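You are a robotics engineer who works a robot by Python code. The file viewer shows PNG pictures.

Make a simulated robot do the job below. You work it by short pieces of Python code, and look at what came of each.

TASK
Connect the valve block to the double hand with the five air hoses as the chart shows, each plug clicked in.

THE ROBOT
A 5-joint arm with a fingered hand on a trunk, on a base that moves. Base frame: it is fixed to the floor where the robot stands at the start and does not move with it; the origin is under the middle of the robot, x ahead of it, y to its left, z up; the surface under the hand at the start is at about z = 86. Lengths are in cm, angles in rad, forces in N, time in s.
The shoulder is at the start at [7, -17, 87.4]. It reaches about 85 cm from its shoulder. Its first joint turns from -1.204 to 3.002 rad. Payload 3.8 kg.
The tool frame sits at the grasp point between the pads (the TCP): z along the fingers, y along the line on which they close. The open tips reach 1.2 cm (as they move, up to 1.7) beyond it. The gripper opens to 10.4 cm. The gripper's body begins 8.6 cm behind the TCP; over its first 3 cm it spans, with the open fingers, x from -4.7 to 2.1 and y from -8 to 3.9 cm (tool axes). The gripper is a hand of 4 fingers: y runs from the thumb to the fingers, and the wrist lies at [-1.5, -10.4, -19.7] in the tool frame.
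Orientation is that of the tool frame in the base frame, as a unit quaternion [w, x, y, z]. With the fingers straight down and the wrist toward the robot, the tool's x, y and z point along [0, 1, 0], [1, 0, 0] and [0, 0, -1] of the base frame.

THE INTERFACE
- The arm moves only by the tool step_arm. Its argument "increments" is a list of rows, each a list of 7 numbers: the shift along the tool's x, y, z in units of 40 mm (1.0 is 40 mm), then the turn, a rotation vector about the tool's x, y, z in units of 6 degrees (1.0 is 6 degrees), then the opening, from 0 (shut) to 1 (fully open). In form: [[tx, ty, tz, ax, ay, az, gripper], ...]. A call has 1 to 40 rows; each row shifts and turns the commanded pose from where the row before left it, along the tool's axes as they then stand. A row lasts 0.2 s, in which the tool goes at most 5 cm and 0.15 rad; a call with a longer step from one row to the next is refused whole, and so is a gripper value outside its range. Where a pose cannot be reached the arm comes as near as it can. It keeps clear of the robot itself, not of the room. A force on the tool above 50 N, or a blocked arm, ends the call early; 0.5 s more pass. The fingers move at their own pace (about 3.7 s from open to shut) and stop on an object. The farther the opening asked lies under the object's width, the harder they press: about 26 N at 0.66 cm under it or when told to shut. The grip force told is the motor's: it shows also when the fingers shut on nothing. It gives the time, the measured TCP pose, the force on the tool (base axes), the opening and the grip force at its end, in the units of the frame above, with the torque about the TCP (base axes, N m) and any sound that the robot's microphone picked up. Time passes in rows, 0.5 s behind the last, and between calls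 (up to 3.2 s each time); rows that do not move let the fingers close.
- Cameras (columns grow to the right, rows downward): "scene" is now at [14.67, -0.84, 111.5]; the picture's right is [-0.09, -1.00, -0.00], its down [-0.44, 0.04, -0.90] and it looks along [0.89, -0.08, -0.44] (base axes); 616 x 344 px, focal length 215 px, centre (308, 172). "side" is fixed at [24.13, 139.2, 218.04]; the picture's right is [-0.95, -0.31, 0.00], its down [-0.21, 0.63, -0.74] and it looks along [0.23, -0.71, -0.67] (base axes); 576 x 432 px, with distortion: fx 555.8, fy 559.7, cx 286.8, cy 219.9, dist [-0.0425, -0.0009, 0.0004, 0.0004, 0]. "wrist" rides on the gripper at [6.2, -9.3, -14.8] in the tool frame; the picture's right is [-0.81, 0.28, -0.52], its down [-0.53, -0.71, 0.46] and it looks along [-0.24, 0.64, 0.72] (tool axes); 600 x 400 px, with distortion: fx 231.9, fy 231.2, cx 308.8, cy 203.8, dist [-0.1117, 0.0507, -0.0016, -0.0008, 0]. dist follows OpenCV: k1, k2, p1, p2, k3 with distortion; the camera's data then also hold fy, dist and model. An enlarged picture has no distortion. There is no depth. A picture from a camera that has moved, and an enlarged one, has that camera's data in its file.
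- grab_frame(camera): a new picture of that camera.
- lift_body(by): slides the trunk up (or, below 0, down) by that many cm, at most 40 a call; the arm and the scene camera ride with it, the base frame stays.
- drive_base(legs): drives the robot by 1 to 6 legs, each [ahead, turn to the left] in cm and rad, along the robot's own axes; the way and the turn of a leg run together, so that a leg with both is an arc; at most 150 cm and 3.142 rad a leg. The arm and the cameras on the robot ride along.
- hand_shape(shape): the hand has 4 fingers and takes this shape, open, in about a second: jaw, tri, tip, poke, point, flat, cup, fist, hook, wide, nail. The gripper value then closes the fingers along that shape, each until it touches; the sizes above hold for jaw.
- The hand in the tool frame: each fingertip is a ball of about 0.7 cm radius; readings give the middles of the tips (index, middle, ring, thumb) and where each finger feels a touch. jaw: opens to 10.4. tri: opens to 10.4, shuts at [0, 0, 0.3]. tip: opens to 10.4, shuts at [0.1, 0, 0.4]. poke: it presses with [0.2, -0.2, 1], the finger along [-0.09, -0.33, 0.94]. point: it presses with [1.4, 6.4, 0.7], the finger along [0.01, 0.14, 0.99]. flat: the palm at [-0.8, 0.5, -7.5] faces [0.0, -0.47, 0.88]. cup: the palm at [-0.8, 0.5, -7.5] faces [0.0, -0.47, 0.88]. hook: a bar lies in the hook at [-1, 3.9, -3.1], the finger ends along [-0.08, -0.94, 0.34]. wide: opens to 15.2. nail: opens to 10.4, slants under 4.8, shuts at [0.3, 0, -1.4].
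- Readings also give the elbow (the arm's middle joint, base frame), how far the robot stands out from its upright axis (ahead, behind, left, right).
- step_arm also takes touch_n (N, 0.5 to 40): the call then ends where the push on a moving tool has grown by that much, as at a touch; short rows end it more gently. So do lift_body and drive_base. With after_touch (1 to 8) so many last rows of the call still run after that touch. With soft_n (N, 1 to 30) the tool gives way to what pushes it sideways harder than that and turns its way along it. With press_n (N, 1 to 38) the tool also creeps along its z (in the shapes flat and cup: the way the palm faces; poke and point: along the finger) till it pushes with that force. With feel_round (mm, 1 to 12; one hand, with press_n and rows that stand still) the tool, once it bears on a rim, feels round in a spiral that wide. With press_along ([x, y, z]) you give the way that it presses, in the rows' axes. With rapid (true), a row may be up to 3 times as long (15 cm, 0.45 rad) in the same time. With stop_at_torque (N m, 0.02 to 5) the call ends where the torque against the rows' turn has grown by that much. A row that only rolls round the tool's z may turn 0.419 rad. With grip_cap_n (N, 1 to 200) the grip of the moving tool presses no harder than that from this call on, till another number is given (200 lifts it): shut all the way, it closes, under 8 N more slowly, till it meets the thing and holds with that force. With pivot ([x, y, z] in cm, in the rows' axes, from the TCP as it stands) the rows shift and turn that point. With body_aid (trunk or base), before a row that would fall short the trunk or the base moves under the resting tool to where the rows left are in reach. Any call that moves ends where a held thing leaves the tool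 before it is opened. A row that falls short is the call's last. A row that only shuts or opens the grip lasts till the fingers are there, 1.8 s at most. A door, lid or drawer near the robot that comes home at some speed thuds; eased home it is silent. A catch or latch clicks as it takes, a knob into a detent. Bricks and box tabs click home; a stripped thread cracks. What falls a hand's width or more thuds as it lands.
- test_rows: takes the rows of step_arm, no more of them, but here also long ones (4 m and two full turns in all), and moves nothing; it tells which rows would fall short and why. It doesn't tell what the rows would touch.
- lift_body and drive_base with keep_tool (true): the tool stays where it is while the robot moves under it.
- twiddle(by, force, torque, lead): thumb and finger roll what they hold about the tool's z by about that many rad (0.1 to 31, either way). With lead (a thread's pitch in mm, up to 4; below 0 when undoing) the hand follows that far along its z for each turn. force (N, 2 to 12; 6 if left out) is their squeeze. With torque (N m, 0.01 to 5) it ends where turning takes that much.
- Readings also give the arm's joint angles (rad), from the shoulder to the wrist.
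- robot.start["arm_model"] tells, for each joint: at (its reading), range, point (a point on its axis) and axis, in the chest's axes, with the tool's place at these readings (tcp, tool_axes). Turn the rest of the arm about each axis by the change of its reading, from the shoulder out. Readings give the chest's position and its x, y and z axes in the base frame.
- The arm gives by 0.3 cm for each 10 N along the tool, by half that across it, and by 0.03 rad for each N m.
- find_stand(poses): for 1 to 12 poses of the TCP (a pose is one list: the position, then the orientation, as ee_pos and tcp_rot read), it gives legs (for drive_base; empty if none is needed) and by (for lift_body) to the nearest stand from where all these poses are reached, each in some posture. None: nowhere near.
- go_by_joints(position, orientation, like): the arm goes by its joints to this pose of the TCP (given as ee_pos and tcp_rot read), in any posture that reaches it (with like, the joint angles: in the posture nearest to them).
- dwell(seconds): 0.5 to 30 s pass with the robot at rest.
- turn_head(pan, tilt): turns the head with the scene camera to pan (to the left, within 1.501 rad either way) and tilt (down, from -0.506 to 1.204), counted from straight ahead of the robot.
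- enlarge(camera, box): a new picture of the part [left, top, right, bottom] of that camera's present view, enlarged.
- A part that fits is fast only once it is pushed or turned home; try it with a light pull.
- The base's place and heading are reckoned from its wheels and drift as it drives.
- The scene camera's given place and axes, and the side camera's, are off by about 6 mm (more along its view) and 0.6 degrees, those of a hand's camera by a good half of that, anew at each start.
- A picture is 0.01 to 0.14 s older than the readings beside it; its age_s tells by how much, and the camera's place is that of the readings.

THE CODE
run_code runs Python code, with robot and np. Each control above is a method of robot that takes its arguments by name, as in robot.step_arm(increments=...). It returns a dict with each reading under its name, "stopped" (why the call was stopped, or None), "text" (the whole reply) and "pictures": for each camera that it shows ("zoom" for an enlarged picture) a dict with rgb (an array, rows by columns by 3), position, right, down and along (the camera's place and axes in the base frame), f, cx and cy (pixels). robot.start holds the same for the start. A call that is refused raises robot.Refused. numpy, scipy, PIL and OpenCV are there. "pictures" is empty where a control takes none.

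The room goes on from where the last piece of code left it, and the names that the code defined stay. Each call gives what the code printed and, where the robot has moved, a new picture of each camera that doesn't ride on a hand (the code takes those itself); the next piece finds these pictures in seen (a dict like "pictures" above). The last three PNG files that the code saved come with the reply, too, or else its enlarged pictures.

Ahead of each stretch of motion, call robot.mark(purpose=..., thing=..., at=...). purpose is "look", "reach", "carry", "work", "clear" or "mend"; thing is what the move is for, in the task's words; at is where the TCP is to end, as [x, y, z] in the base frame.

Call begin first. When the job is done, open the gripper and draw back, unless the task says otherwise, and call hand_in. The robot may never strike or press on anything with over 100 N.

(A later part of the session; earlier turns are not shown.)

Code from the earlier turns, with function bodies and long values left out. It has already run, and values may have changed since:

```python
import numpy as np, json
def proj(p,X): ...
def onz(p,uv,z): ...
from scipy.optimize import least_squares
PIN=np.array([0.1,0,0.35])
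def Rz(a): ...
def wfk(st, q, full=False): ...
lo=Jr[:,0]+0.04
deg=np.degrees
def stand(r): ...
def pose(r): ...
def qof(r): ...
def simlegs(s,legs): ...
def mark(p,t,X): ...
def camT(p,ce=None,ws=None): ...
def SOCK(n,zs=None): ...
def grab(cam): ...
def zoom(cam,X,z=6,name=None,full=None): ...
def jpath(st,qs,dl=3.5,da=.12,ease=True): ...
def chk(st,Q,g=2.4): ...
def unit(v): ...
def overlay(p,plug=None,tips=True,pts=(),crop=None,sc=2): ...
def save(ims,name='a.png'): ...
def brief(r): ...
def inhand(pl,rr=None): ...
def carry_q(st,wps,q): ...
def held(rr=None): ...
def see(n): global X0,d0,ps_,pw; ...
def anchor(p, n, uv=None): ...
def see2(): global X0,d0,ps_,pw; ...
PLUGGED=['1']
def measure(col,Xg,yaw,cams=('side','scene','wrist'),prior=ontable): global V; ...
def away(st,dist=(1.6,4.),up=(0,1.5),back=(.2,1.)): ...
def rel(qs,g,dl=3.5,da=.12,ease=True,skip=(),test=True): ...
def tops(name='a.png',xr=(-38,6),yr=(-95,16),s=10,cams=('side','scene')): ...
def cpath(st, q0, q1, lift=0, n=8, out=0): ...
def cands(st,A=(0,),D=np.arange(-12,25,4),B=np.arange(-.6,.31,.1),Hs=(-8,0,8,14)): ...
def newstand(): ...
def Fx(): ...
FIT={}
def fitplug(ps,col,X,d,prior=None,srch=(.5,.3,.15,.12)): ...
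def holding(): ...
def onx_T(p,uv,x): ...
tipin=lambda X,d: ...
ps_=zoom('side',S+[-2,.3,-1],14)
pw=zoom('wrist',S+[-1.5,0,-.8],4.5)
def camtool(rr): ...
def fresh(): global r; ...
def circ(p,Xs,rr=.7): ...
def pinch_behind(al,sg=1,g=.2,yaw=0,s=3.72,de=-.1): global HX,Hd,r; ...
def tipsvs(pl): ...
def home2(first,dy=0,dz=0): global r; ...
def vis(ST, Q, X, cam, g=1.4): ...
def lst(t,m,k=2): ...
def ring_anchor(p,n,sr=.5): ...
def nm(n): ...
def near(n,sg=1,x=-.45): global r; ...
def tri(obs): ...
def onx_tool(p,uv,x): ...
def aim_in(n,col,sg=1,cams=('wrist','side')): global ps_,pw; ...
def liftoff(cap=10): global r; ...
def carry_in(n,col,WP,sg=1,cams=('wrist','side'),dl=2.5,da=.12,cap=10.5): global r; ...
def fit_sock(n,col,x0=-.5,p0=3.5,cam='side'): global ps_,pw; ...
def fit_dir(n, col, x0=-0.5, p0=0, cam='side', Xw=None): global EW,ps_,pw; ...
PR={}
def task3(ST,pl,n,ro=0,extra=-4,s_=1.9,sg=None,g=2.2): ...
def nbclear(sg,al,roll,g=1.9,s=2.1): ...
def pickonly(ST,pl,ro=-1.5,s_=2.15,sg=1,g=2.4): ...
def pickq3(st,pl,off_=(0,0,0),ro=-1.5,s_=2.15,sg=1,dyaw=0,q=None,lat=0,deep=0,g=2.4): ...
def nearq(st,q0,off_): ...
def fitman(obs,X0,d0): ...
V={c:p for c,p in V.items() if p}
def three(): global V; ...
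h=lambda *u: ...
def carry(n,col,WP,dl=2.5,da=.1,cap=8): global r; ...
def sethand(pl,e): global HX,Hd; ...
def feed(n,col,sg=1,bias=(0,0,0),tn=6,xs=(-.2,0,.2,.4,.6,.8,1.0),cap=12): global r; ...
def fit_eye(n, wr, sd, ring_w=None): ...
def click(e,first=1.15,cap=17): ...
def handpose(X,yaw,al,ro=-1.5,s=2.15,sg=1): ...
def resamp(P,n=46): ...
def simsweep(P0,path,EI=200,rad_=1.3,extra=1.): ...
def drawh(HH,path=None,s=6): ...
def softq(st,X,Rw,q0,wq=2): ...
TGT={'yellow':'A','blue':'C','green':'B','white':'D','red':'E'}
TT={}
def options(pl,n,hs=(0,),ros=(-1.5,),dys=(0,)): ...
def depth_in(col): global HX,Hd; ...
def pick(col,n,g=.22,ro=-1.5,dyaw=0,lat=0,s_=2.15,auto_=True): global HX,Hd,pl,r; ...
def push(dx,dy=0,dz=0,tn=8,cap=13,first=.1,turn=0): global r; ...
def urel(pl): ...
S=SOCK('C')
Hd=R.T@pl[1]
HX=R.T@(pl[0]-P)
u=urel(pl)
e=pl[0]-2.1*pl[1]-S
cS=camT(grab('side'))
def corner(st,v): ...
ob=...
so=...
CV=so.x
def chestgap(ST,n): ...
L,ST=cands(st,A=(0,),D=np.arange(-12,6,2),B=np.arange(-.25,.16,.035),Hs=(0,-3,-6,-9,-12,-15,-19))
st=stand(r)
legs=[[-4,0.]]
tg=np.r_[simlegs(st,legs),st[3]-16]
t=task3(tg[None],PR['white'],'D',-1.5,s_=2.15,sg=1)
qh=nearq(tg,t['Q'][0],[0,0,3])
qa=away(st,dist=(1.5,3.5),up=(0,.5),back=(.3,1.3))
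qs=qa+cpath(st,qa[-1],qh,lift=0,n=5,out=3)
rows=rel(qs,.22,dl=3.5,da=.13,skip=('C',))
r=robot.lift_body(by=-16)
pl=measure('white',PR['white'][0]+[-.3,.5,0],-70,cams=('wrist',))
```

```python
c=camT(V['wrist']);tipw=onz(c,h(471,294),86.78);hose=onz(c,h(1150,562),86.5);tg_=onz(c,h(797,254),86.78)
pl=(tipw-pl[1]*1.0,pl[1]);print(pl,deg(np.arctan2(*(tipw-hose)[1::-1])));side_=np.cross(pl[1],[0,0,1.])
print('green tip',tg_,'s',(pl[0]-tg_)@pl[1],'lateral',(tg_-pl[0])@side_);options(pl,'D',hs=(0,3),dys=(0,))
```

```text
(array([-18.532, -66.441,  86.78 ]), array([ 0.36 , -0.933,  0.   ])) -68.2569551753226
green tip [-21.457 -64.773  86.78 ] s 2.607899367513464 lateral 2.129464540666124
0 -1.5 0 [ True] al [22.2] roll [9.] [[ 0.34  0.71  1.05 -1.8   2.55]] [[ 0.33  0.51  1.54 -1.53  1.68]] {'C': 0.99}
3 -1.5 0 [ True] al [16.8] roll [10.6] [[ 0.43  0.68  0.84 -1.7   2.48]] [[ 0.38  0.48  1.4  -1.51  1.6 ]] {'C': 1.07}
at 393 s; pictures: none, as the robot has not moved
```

```python
def depth_in(col):
    global HX,Hd
    p=zoom('wrist',held()[0]-1.2*held()[1],5.5);X0,d0=held();P,R=pose(r);ft=np.array(r['fingertips']);ym=(ft[0,1]+ft[3,1])/2;s0_=(HX-PIN)@Hd
    def pr(X,d):
        x=R.T@(X-P);e_=R.T@d;t=(x-PIN)@e_;return [((x-t*e_)[1]-ym-.13)/.01,(e_[2]-Hd[2])/.005,(t-s0_)/(.03 if col=='white' else 1)]
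    X,d=fitplug([p],col,X0+R[:,1]*ym,d0,prior=pr,srch=(.3,.2,.12));x,e_=inhand((X,d));o=x-((x-PIN)@e_)*e_-PIN
    save([overlay(p,(X,d))],'d.png');de=o[2]/abs(e_[0])
    if FIT['n'][0]>=12:HX,Hd=x,e_
    print('delta',round(de,2));return de
st=stand(r);S=SOCK('D');WP=[((-17.5,-65,89.5),-63),((-13.5,-58,92.5),-42),((-8.5,-50.5,93),-18),((-4.5,-46.2,92.2),-4),(S+[-2.2,0,.1],-1)]
qg=pickq3(st,pl,s_=1.85,lat=-.1);P,R=wfk(st,qg);Hd=R.T@pl[1];HX=R.T@(pl[0]-P);qs=carry_q(st,WP,qg);rows=rel([qg]+qs,0,dl=2,da=.08)
mark('reach','white air hose plug',P)
r=robot.step_arm(increments=rel([nearq(st,qg,[0,0,1.5])],.22,dl=1.2,test=False));fresh();brief(r)
p_=zoom('wrist',pl[0]-1.5*pl[1],4);save([overlay(p_,pl)],'b.png')
```

```text
pick [-19.104 -64.679  86.783] [ 0.367  0.708  1.023 -1.791  2.535] c=0.000 alpha=21 [0.03, 2.45, 7.98] {}
   ((-17.5, -65, 89.5), -63) [ 0.316  0.726  1.198 -1.875  2.465] c=0.000 roll 0 [2.77, 5.23, 10.1]
   ((-13.5, -58, 92.5), -42) [ 0.199  0.707  1.571 -1.91   2.272] c=0.000 roll 2 [5.74, 8.14, 9.55]
   ((-8.5, -50.5, 93), -18) [ 0.169  0.638  1.733 -1.773  1.989] c=0.000 roll 6 [6.17, 8.49, 9.59]
   ((-4.5, -46.2, 92.2), -4) [ 0.215  0.56   1.698 -1.638  1.773] c=0.000 roll 7 [5.33, 6.1, 7.66]
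   (array([ -2.2  , -45.5  ,  91.718]), -1) [ 0.274  0.527  1.615 -1.58   1.704] c=0.000 roll 8 [3.37, 3.81, 5.92]
20 rows; clear [0.31, 2.74, 5.92] {'C': 1.62} every row is in reach
4 rows; clear [1.56, 3.99, 9.26] {} 
settled by [-0.007  0.096 -0.058]
stop  | pinch [-19.142 -64.475  88.073] q [ 0.363  0.717  1.068 -1.835  2.531] h 132.32 F [0.3 0.3 0.4] gap 2.46 grip 0.1 {}
at 394 s; pictures: scene, side, b.png
```

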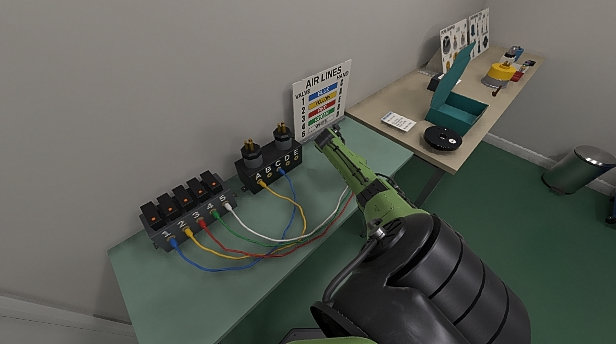

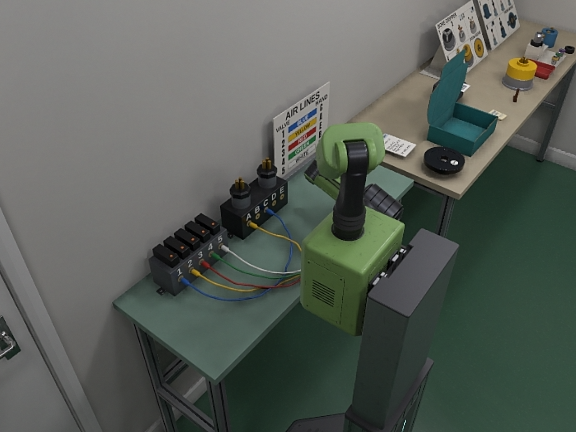

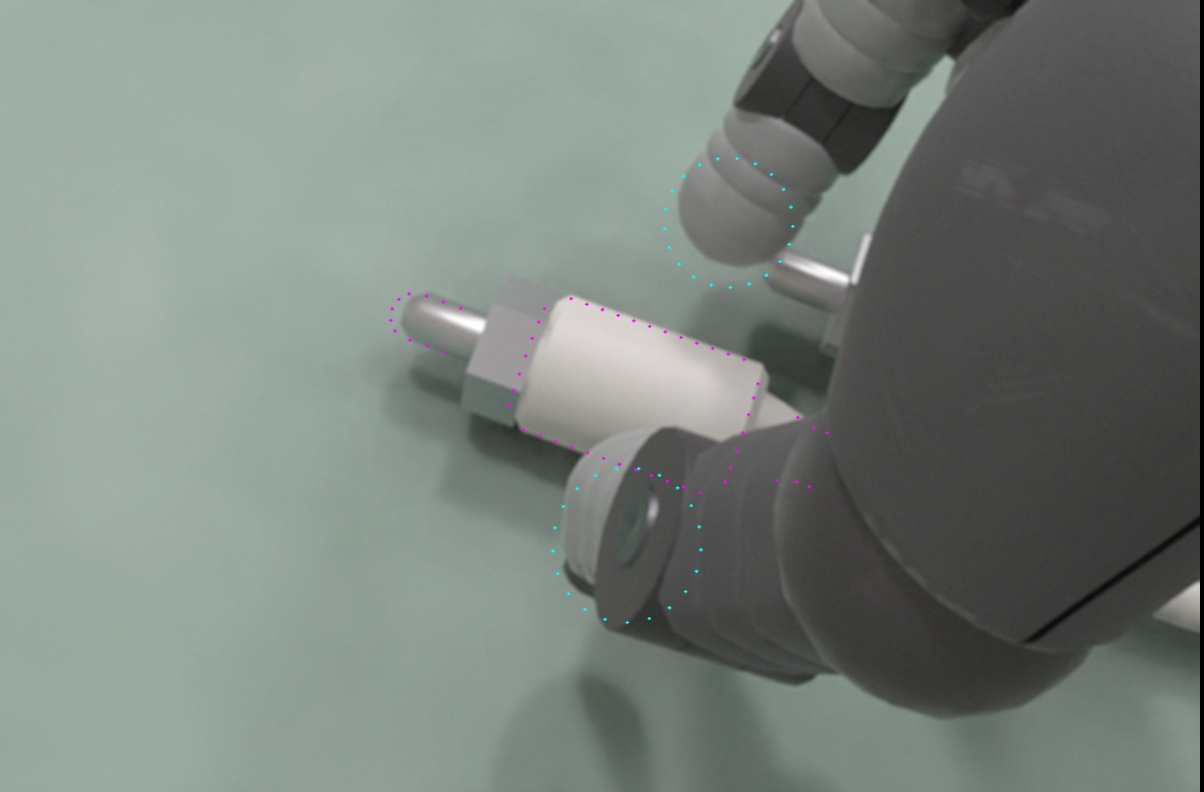

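```python
pl=(pl[0]-.1*pl[1],pl[1])
ok=pick('white','D',g=.22,s_=1.8,lat=-.1,auto_=False);print(ok);de=depth_in('white')
if ok and de<.05:carry('D','white',WP,dl=2,da=.08,cap=8);see('D')
```

```text
pick [-19.122 -64.632  86.783] [ 0.363  0.707  1.028 -1.793  2.538] c=0.000 alpha=21 [0.03, 2.45, 7.96] {}
  pick [-19.122 -64.632  87.083] [ 0.357  0.71   1.045 -1.801  2.543] c=0.000 alpha=22 [0.33, 2.75, 8.21] {}
3 rows; clear [0.33, 2.75, 8.21] {} 
settled by [ 0.126  0.17  -0.079]
stop  | pinch [-19.293 -64.557  87.103] q [ 0.361  0.711  1.043 -1.808  2.538] h 132.32 F [ 0.8 -1.   1.3] gap 2.46 grip 0.1 {}
stop  | pinch [-19.38  -64.745  87.082] q [ 0.36   0.712  1.035 -1.799  2.536] h 132.33 F [-0.3 -1.3  3.5] gap 2.49 grip 0.1 {'mean force': [-0.17, -0.64, 1.59], 'touch': [[-0.52, 1.88, 1.1], None, None, None]}
stop  | pinch [-19.377 -64.723  87.062] q [ 0.36   0.712  1.035 -1.798  2.538] h 132.15 F [-0.9 -0.2  5.1] gap 1.03 grip 8.0 {'mean force': [-0.36, 0.09, 3.39], 'touch': [[-0.03, 0.74, 0.65], None, None, [0.0, -0.91, 0.34]]}
[[0.18, 1.05, 0.36], [-0.77, -0.4, -5.65], [-2.45, -0.59, -6.42], [0.03, -1.43, 0.27]]
stop  | pinch [-19.46  -64.764  87.622] q [ 0.36   0.717  1.054 -1.822  2.532] h 132.32 F [ 0.  -0.1 -0.2] gap 0.94 grip 3.3 {'touch': [[0.08, 0.68, 0.57], None, None, [0.02, -0.8, 0.52]]}
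[[0.07, 1.2, 0.54], [-0.77, -0.4, -5.65], [-2.51, -0.55, -6.32], [0.03, -1.43, 0.27]]
settled by [ 0.044  0.097 -0.091]
True
plug [-18.717 -66.634  87.582] yaw -70.0 pitch -0.1 inliers [17] of [18]
in hand: hex front [2.059 0.05  1.072] dir [0.929 0.017 0.37 ] alpha 21.7 beta 1.0 ahead of pinch 2.09 axis off [ 0.019  0.015 -0.049]
delta -0.05
   ((-17.5, -65, 89.5), -63) [ 0.296  0.728  1.223 -1.875  2.463] c=0.000 roll 0 [2.71, 5.18, 10.41]
   ((-13.5, -58, 92.5), -42) [ 0.18   0.713  1.59  -1.902  2.271] c=0.000 roll 2 [5.7, 8.09, 9.79]
   ((-8.5, -50.5, 93), -18) [ 0.149  0.646  1.749 -1.759  1.988] c=0.000 roll 5 [6.12, 8.45, 9.89]
   ((-4.5, -46.2, 92.2), -4) [ 0.196  0.568  1.713 -1.622  1.771] c=0.000 roll 7 [5.28, 6.41, 7.91]
   (array([ -2.2  , -45.5  ,  91.718]), -1) [ 0.255  0.534  1.63  -1.564  1.701] c=0.000 roll 8 [3.59, 4.02, 6.27]
18 rows; clear [1.3, 3.73, 6.27] {'C': 1.66} 
settled by [ 0.056  0.042 -0.137]
stop  | pinch [ -4.472 -45.494  91.607] q [ 0.254  0.536  1.63  -1.567  1.698] h 132.32 F [-0.8  0.8  0.3] gap 0.98 grip 3.3 {'touch': [[0.05, 0.63, 0.48], None, None, [0.13, -0.8, 0.46]]}
[[0.07, 1.2, 0.54], [-0.93, -0.29, -5.48], [-2.5, -0.49, -6.18], [0.12, -1.41, 0.34]]
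[ -2.385 -45.551  91.65 ] [ 1.    -0.017 -0.003] (array([196.423, 179.053]), array([-0.013, -0.023]), np.float64(1.1069606261015068), 63) (array([144.685, 146.603]), array([-0.286, -0.756]), np.float64(1.1685246319549376), 63)
at 405 s; pictures: scene, side, d.png, a.png, b.png
```

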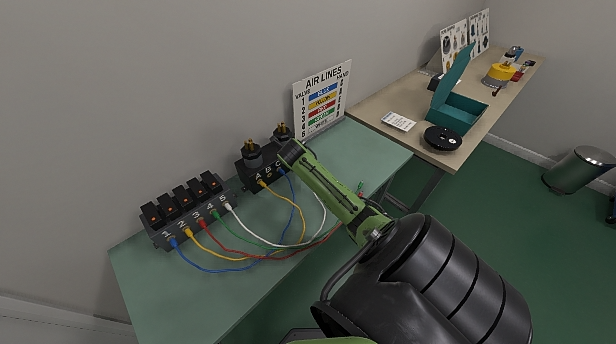

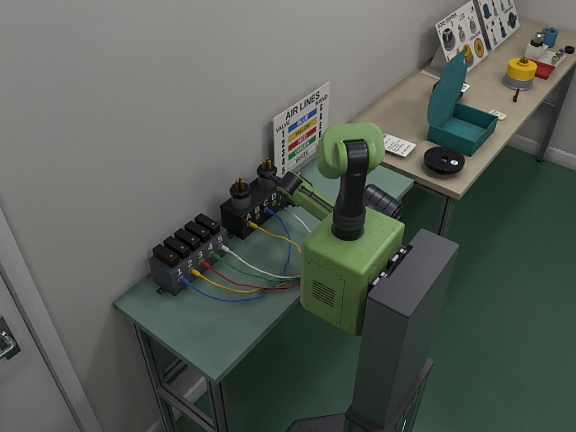

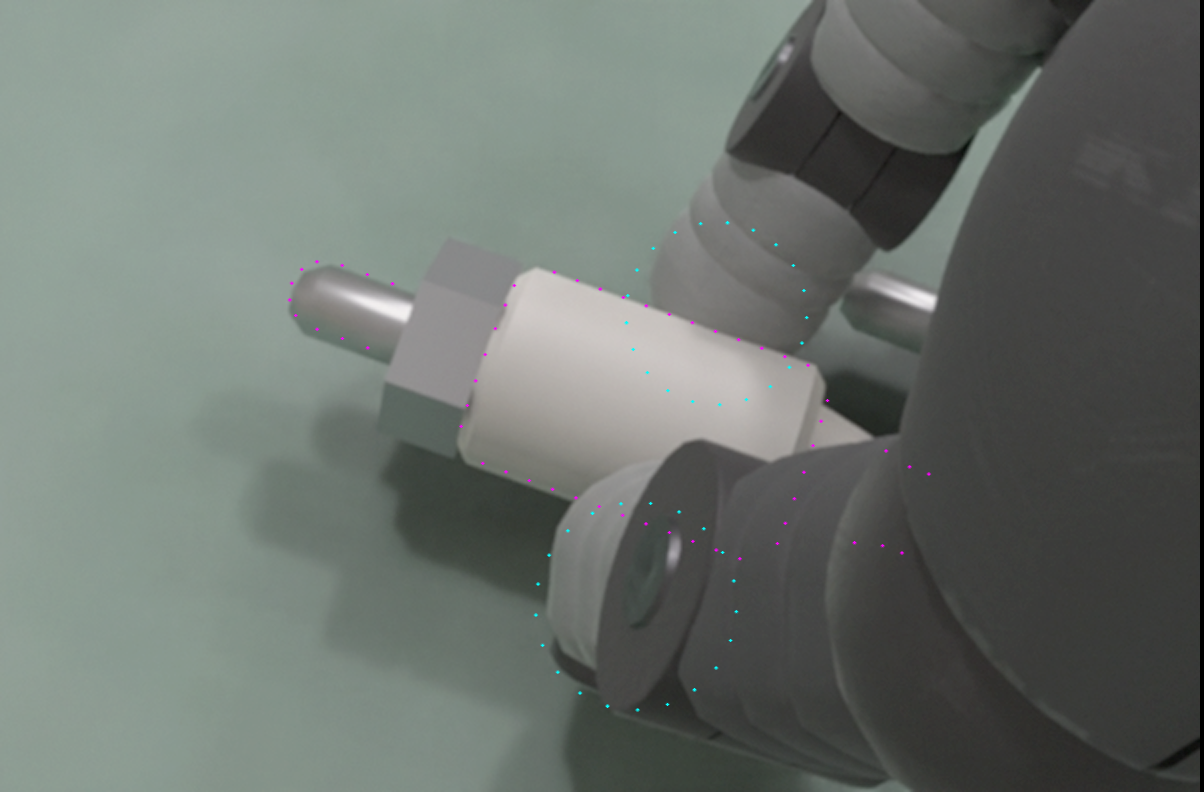

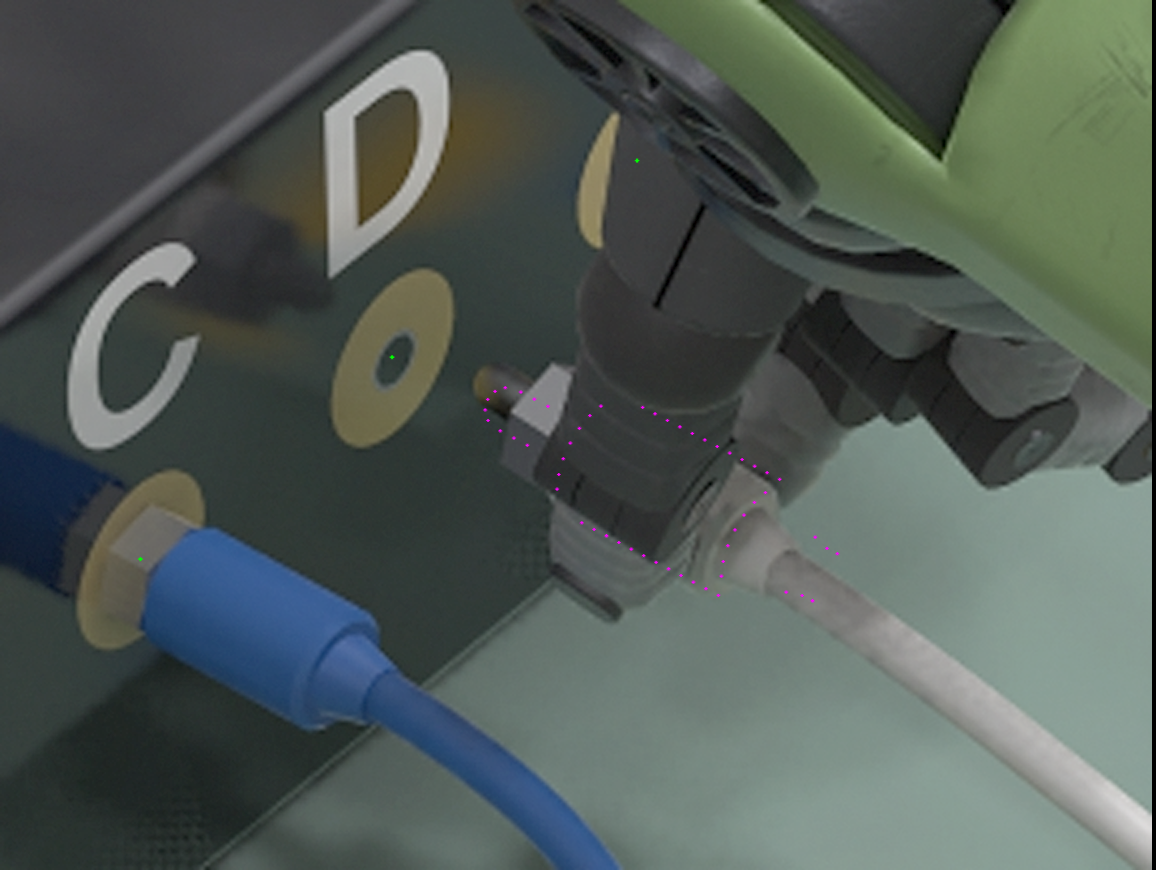

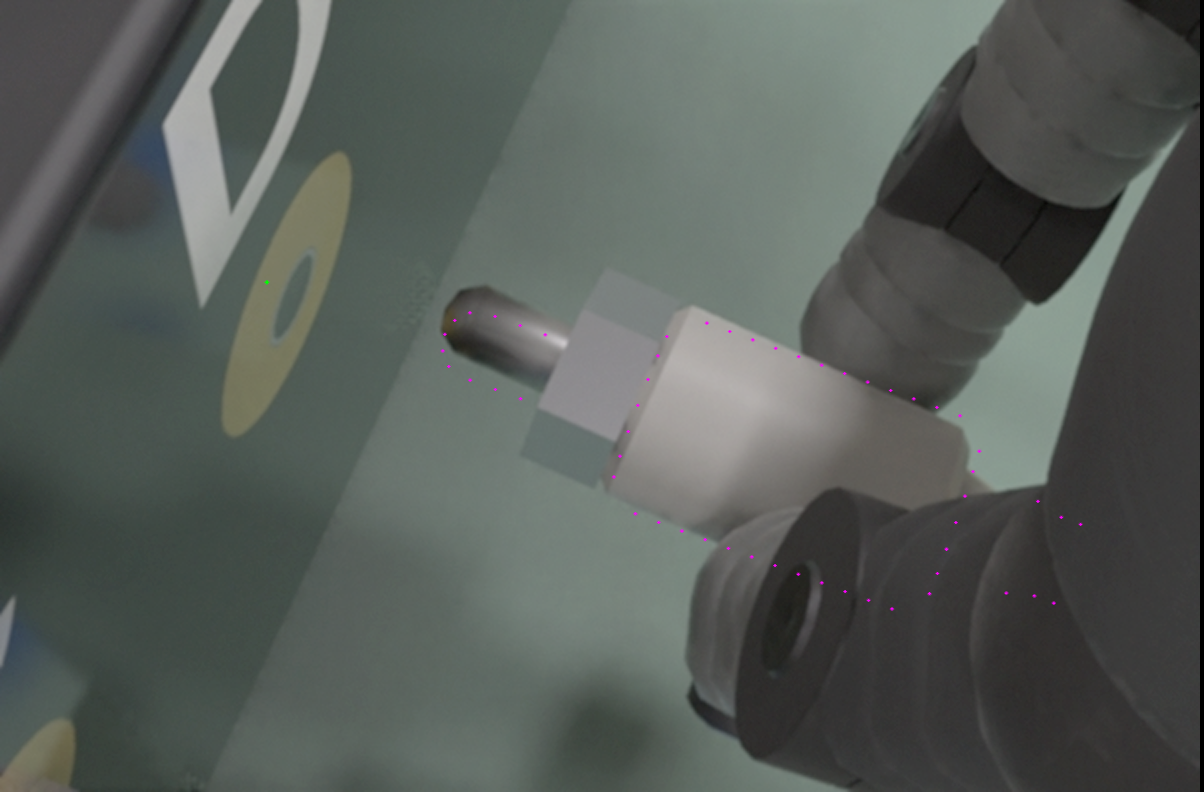

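```python
e=ring_anchor(pw,'D');ring_anchor(ps_,'D')
pl=fitman([(pw,1,h(447,311),2),(pw,-.68,h(650,398),2),(pw,-2.92,h(920,521),2),(ps_,.8,h(495,389),1),(ps_,-3.6,h(783,572),1)],*held());sethand(pl,e);print('tip',pl[0]+pl[1]-S)
def refit_white(n):
    global pl
    see(n);e=ring_anchor(pw,n);X,d=held();X=X+e;v=unit(X-camT(pw)['position'])
    pl=fitplug([pw],'white',X,d,prior=lambda X_,d_:[(X_-X)@v/.005,(X_-X)@d/.02,(d_-d)@v/.002],srch=(.2,.14,.1));sethand(pl,e)
    save([overlay(p,pl,crop=pl[0]-.6*pl[1],tips=False) for p in(ps_,pw)],'c.png');t=pl[0]+pl[1]-SOCK(n);print('tip',t,'moved',pl[0]-X);return t
t=refit_white('D');assert FIT['n'][0]>11 and np.linalg.norm(t[1:])<.6
near('D',sg=-1,x=-.4);t=refit_white('D')
if np.linalg.norm(t[1:])<.35 and holding() and FIT['n'][0]>11:
    feed('D','white',cap=11);see('D')
```

```text
anchor wrist [0.184 0.004 0.044]
anchor side [0.015 0.001 0.01 ]
[ -2.102 -45.712  91.596  -3.918   2.345] [-0.04 -0.04 -0.02  0.02  0.05  0.01  0.02  0.03  0.    0.01]
in hand: hex front [2.123 0.226 1.179] dir [0.945 0.062 0.321] alpha 18.8 beta 3.5 ahead of pinch 2.19 axis off [-0.048  0.09   0.125]
tip [-1.105 -0.28   0.019]
[ -2.286 -45.715  91.551] [ 0.997 -0.068  0.041] (array([196.425, 179.097]), array([-0.014, -0.024]), np.float64(1.1065634751383768), 63) (array([149.894, 152.349]), array([-0.287, -0.754]), np.float64(1.1671314045986267), 63)
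anchor wrist [0.184 0.004 0.044]
plug [ -2.097 -45.65   91.571] yaw -3.5 pitch 2.2 inliers [9] of [9]
in hand: hex front [2.116 0.168 1.212] dir [0.944 0.054 0.325] alpha 19.0 beta 3.1 ahead of pinch 2.19 axis off [-0.054  0.049  0.148]
tip [-1.1   -0.211 -0.01 ] moved [ 0.005  0.061 -0.025]
Traceback (most recent call last):
  File "code197", line 8, in <module>
    t=refit_white('D');assert FIT['n'][0]>11 and np.linalg.norm(t[1:])<.6
                              ^^^^^^^^^^^^^^^^^^^^^^^^^^^^^^^^^^^^^^^^^^^
AssertionError
at 406 s; pictures: a.png, b.png, c.png
```

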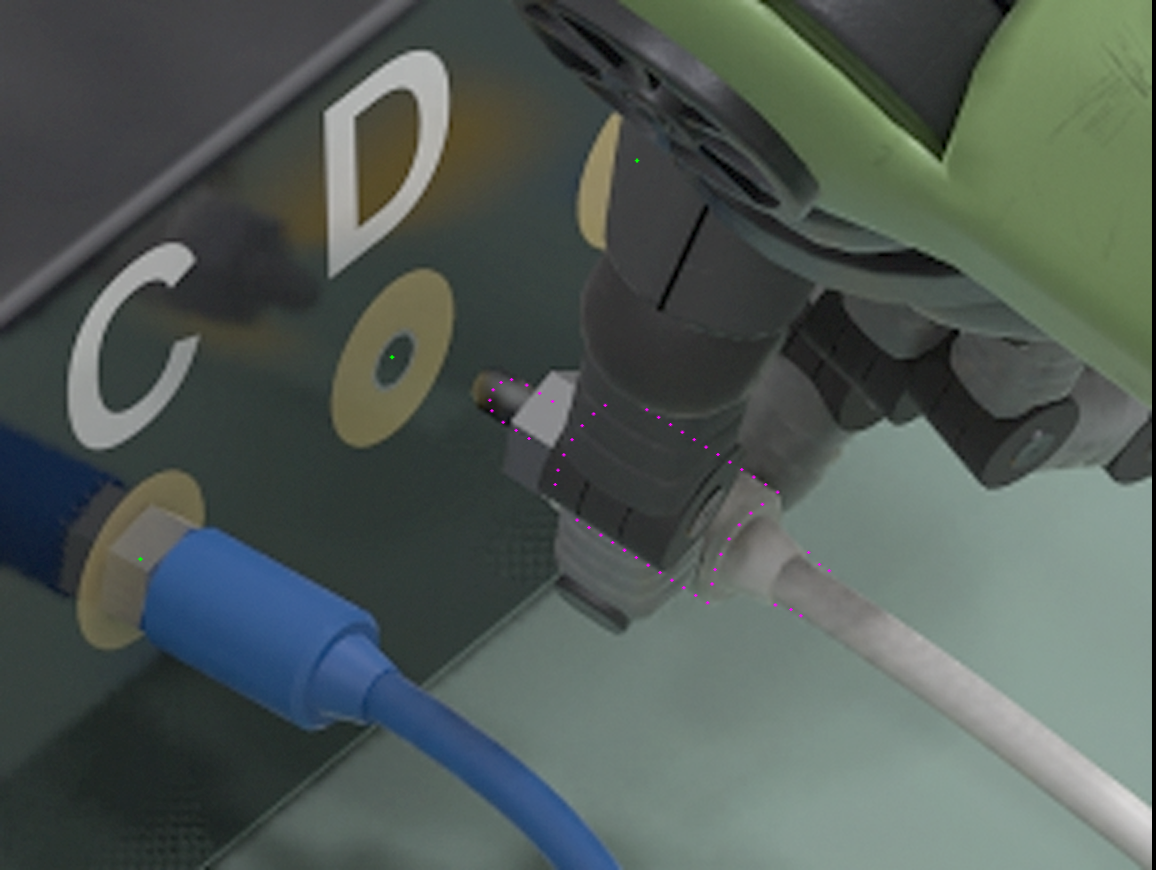

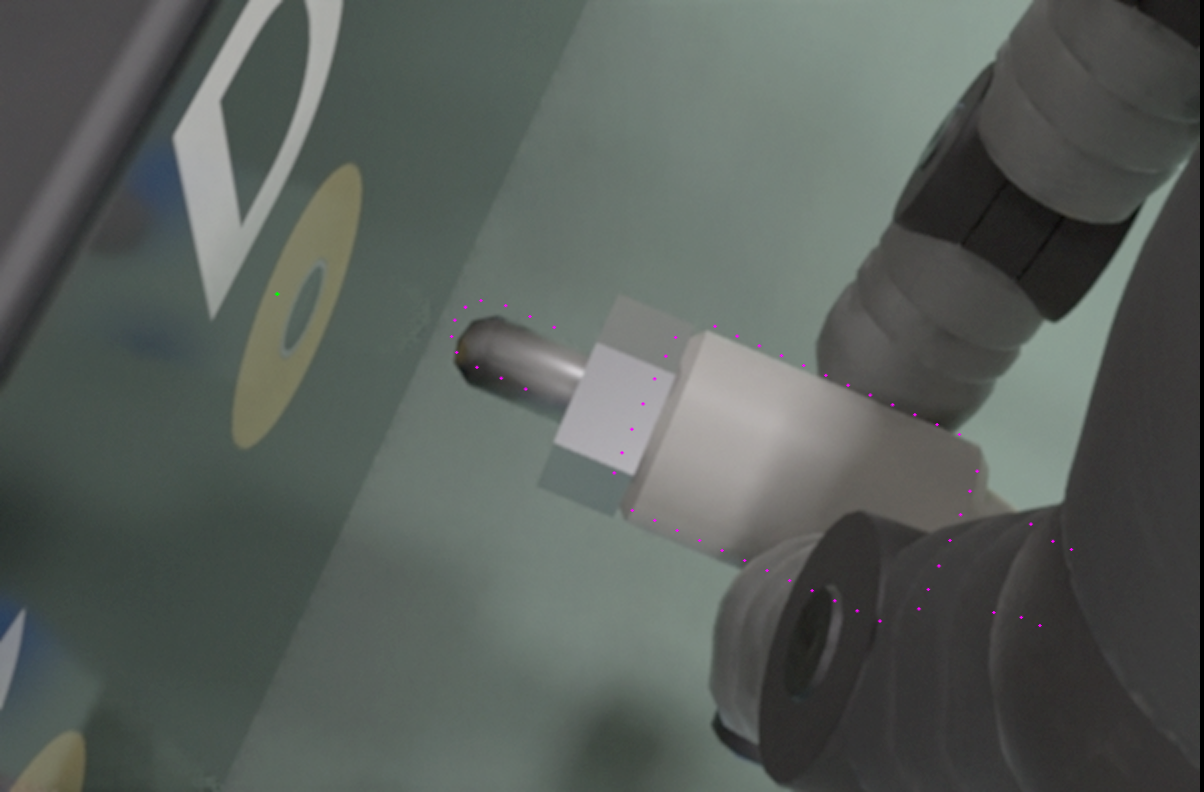

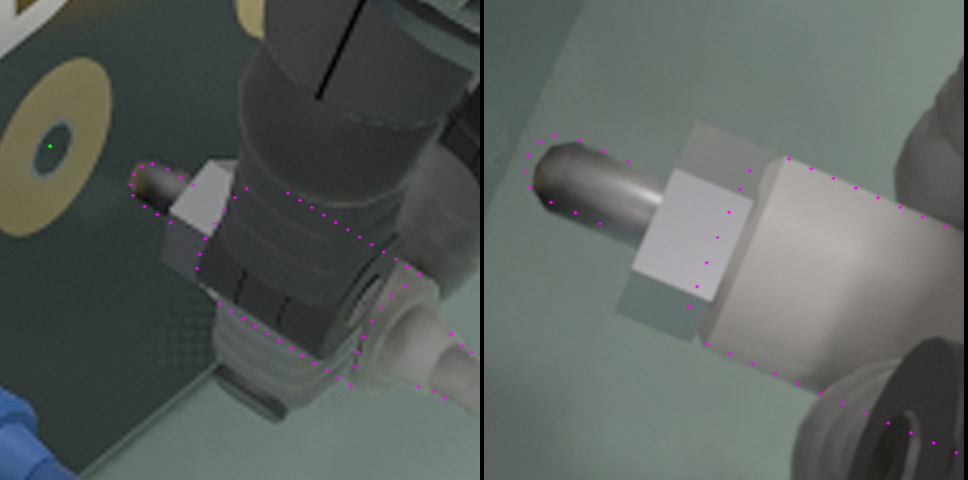

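```python
import inspect
S=SOCK('D')
mark('carry','white air hose plug to port D',pose(r)[0]+[.7,.2,0])
near('D',sg=-1,x=-.4)
print(holding())
t=refit_white('D');print(FIT['n'])
```

```text
to [ 0.285  0.528  1.598 -1.561  1.622] 2 rows [2.97, 3.23, 5.49]
settled by [-0.155 -0.027 -0.117]
stop  | pinch [ -3.998 -45.483  91.629] q [ 0.276  0.532  1.608 -1.562  1.627] h 132.32 F [0.2 0.2 0. ] gap 0.82 grip 3.6 {'touch': [[0.1, 0.7, 0.53], None, None, [0.0, -0.88, 0.54]]}
[0.0, -0.88, 0.54]
[ -1.805 -45.531  91.481] [ 1.    -0.008  0.007] (array([211.76 , 179.253]), array([-0.011, -0.027]), np.float64(1.1046006124455456), 61) None
anchor wrist [0.319 0.017 0.058]
plug [ -1.489 -45.525  91.543] yaw -0.5 pitch 0.4 inliers [5] of [6]
in hand: hex front [2.115 0.178 1.206] dir [0.944 0.055 0.325] alpha 19.0 beta 3.1 ahead of pinch 2.19 axis off [-0.053  0.058  0.143]
tip [-0.489 -0.033 -0.068] moved [-0.003 -0.011  0.004]
[5]
at 407 s; pictures: scene, side, a.png, b.png, c.png
```

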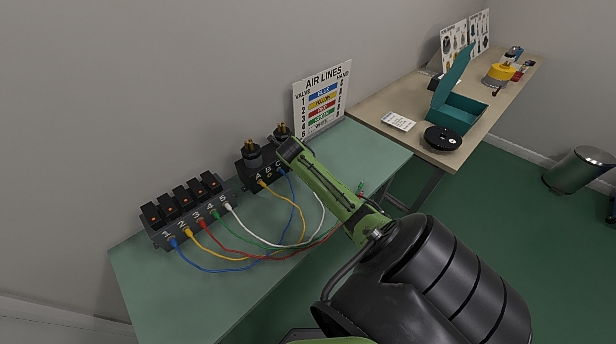

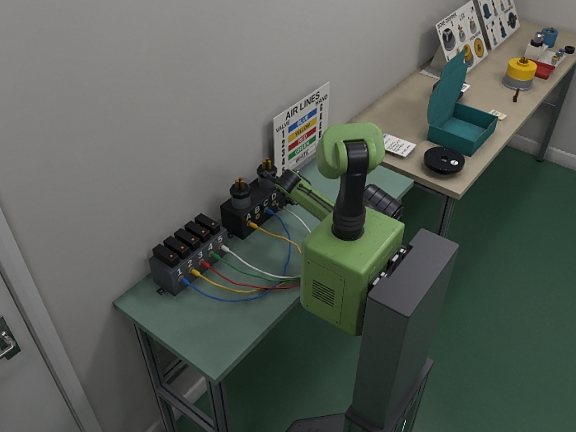

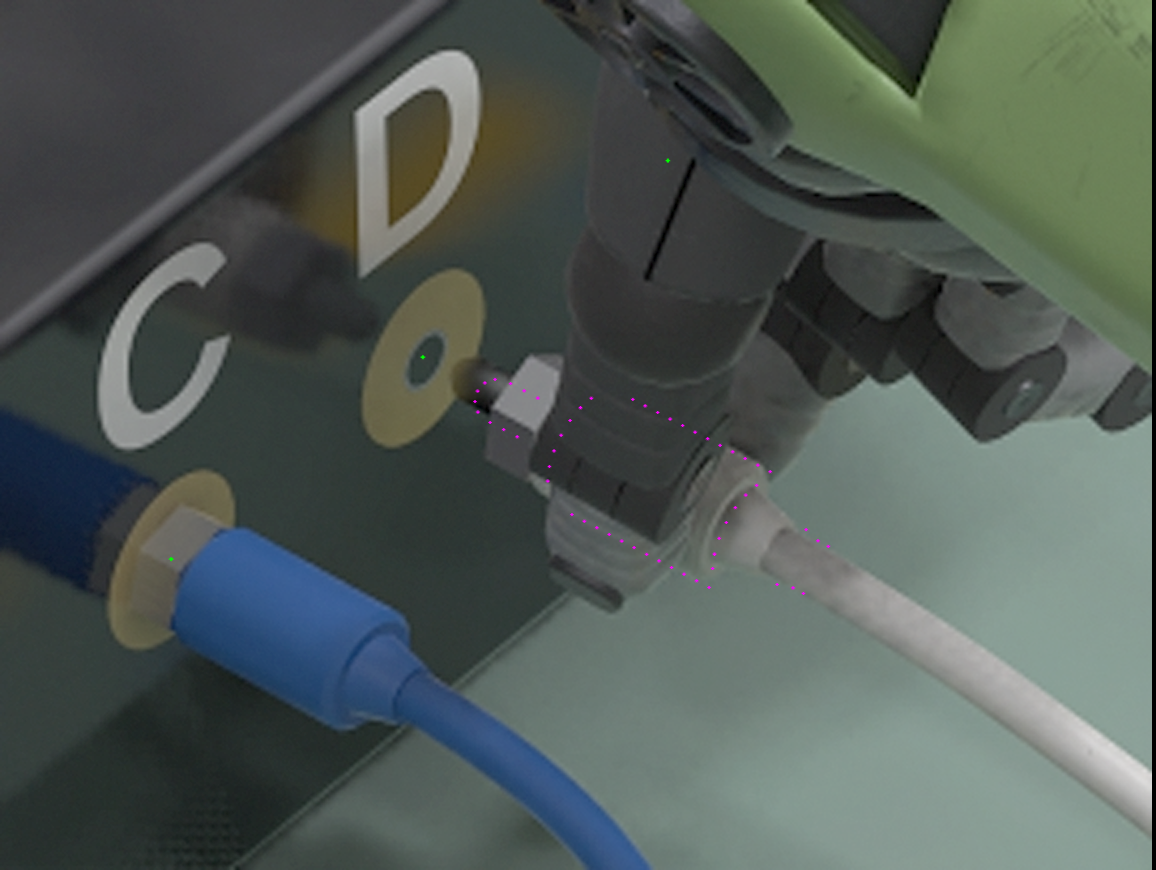

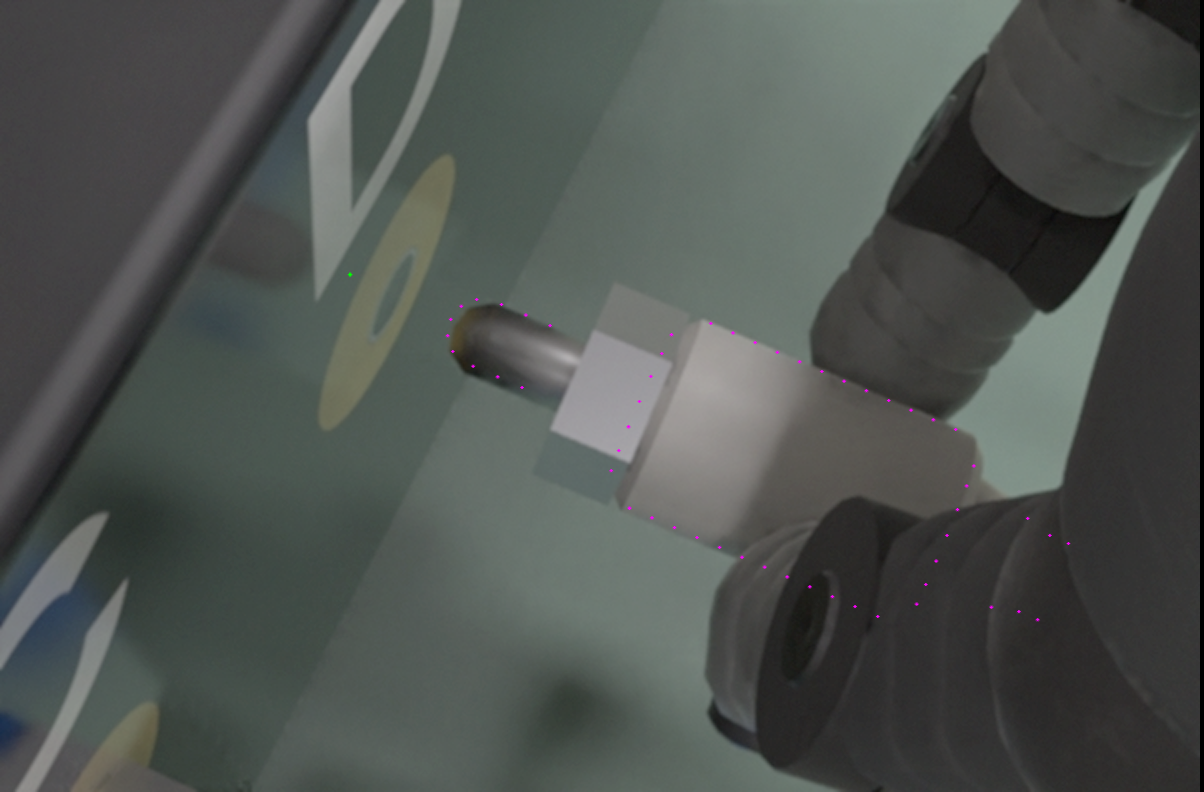

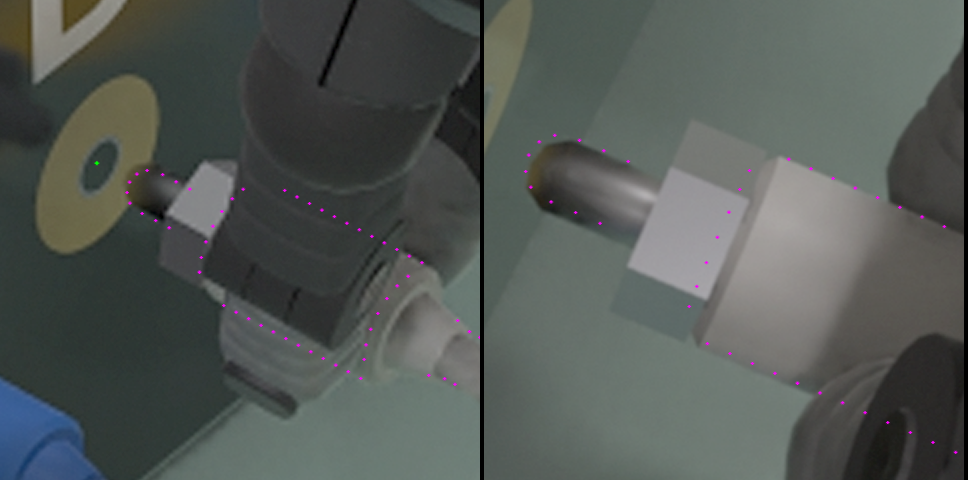

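```python
feed('D','white',cap=11);print(r['fingertips']);see('D')
```

```text
settled by [0.119 0.072 0.053]
stop stopped in row 9: the force on the tool changed by as much as was asked; the commanded pose now lies on the row's line, as far along as the tool got | pinch [ -2.818 -45.423  91.747] q [ 0.328  0.515  1.548 -1.553  1.591] h 132.27 F [-2.4 -0.9 -0.6] gap 0.63 grip 11.0 {'touch': [[0.08, 0.65, 0.44], None, None, [-0.02, -0.77, 0.42]]}
[[0.08, 1.08, 0.47], [-0.83, -0.22, -5.79], [-2.48, -0.48, -6.55], [0.07, -1.31, 0.28]]
[ -0.628 -45.461  91.582] [ 1.     0.    -0.003] (array([258.301, 209.913]), array([-0.005, -0.022]), np.float64(1.1045570658997552), 44) None
at 409 s; pictures: scene, side, a.png, b.png
```

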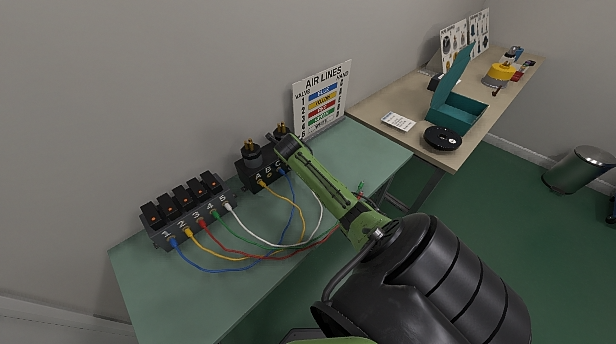

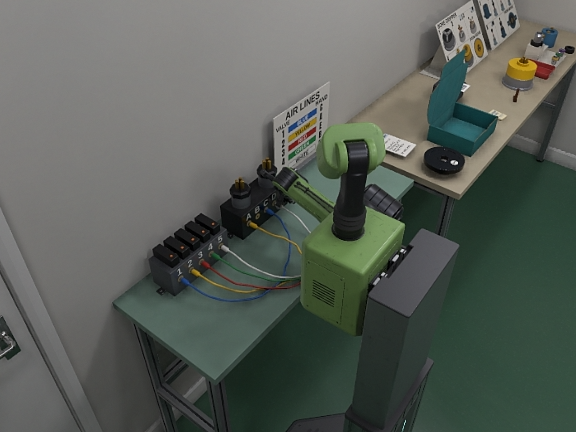

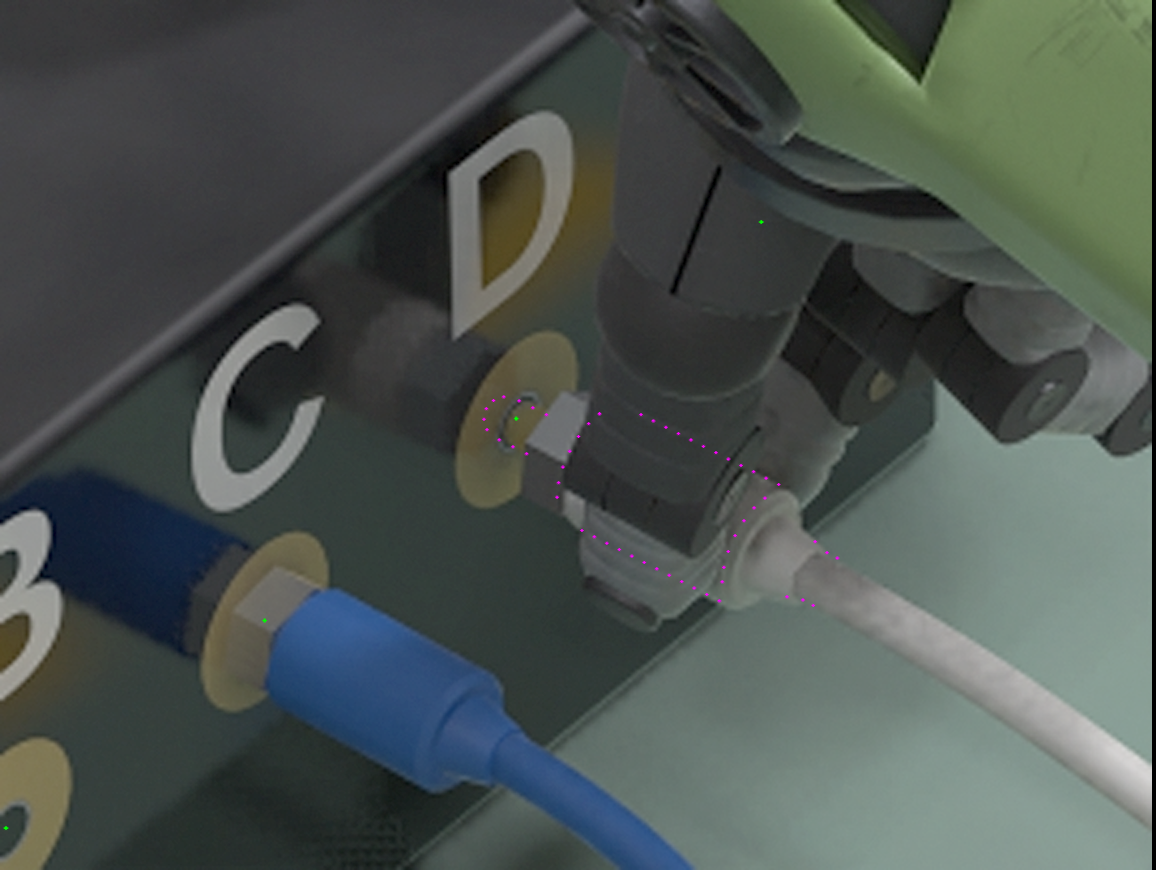

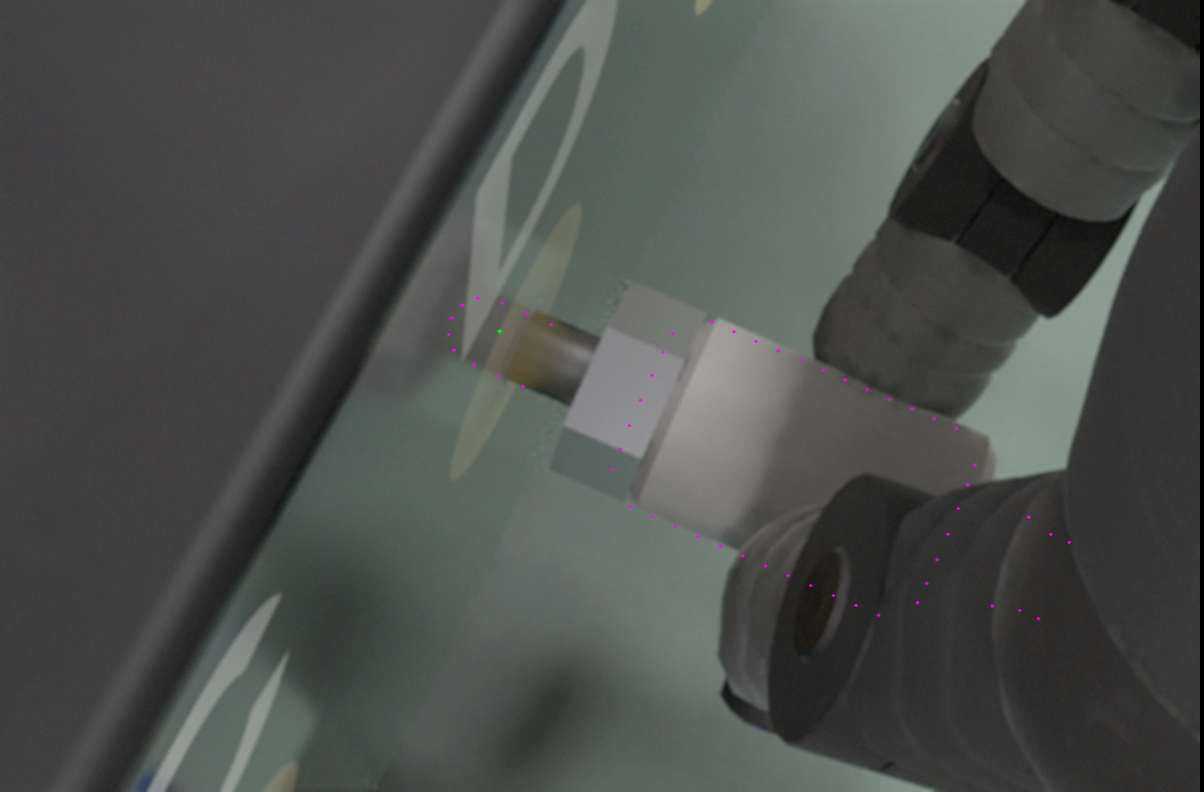

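```python
pl=fit_eye('D',[(-.68,(677.5,409.5)),(-2.92,(951,524))],[(-3.6,(809,569))],(517,342))
EW=np.array([.15,0,.03])
P,R=pose(r);print(P+R@PIN, PIN)
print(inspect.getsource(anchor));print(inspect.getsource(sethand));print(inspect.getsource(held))
```

```text
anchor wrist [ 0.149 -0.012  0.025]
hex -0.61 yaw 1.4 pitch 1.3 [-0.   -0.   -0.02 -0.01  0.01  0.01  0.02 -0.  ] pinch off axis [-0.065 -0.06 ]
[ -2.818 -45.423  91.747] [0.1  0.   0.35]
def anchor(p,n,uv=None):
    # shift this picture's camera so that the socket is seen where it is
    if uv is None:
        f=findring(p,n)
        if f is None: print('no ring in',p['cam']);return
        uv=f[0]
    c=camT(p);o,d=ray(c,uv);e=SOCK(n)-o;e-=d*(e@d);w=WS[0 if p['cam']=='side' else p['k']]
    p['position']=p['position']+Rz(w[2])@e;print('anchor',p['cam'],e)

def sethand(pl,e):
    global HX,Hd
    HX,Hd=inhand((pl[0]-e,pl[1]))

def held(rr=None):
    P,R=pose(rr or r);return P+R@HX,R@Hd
at 409 s; pictures: none, as the robot has not moved
```

```python
EW=np.array([.149,-.012,.025]);u=urel(pl)
mark('work','white air hose plug into port D',pose(r)[0]+[.5,0,0])
push(.55,.05,.03,tn=7.5,cap=13,first=0);see('D')
```

```text
s 2.05 beta 1.6 u 0.13
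to [ 0.348  0.509  1.524 -1.547  1.583] 6 rows [1.44, 1.66, 4.29]
settled by [-0.039 -0.081 -0.004]
stop stopped in row 6: the force on the tool changed by as much as was asked; the commanded pose now lies on the row's line, as far along as the tool got | pinch [ -2.855 -45.649  91.73 ] q [ 0.334  0.516  1.539 -1.558  1.596] h 132.12 F [-6.4 -2.3 -1.1] gap 0.72 grip 13.1 {'touch': [[0.38, 0.63, 0.58], None, None, [0.21, -0.68, 0.38]]}
[[0.55, 1.05, 0.55], [-0.83, -0.22, -5.79], [-2.48, -0.48, -6.55], [0.09, -1.21, 0.28]]
[ -0.667 -45.701  91.556] [ 1.    -0.007 -0.006] (array([258.32 , 209.859]), array([-0.006, -0.021]), np.float64(1.105330359878506), 39) None
at 411 s; pictures: scene, side, a.png, b.png
```

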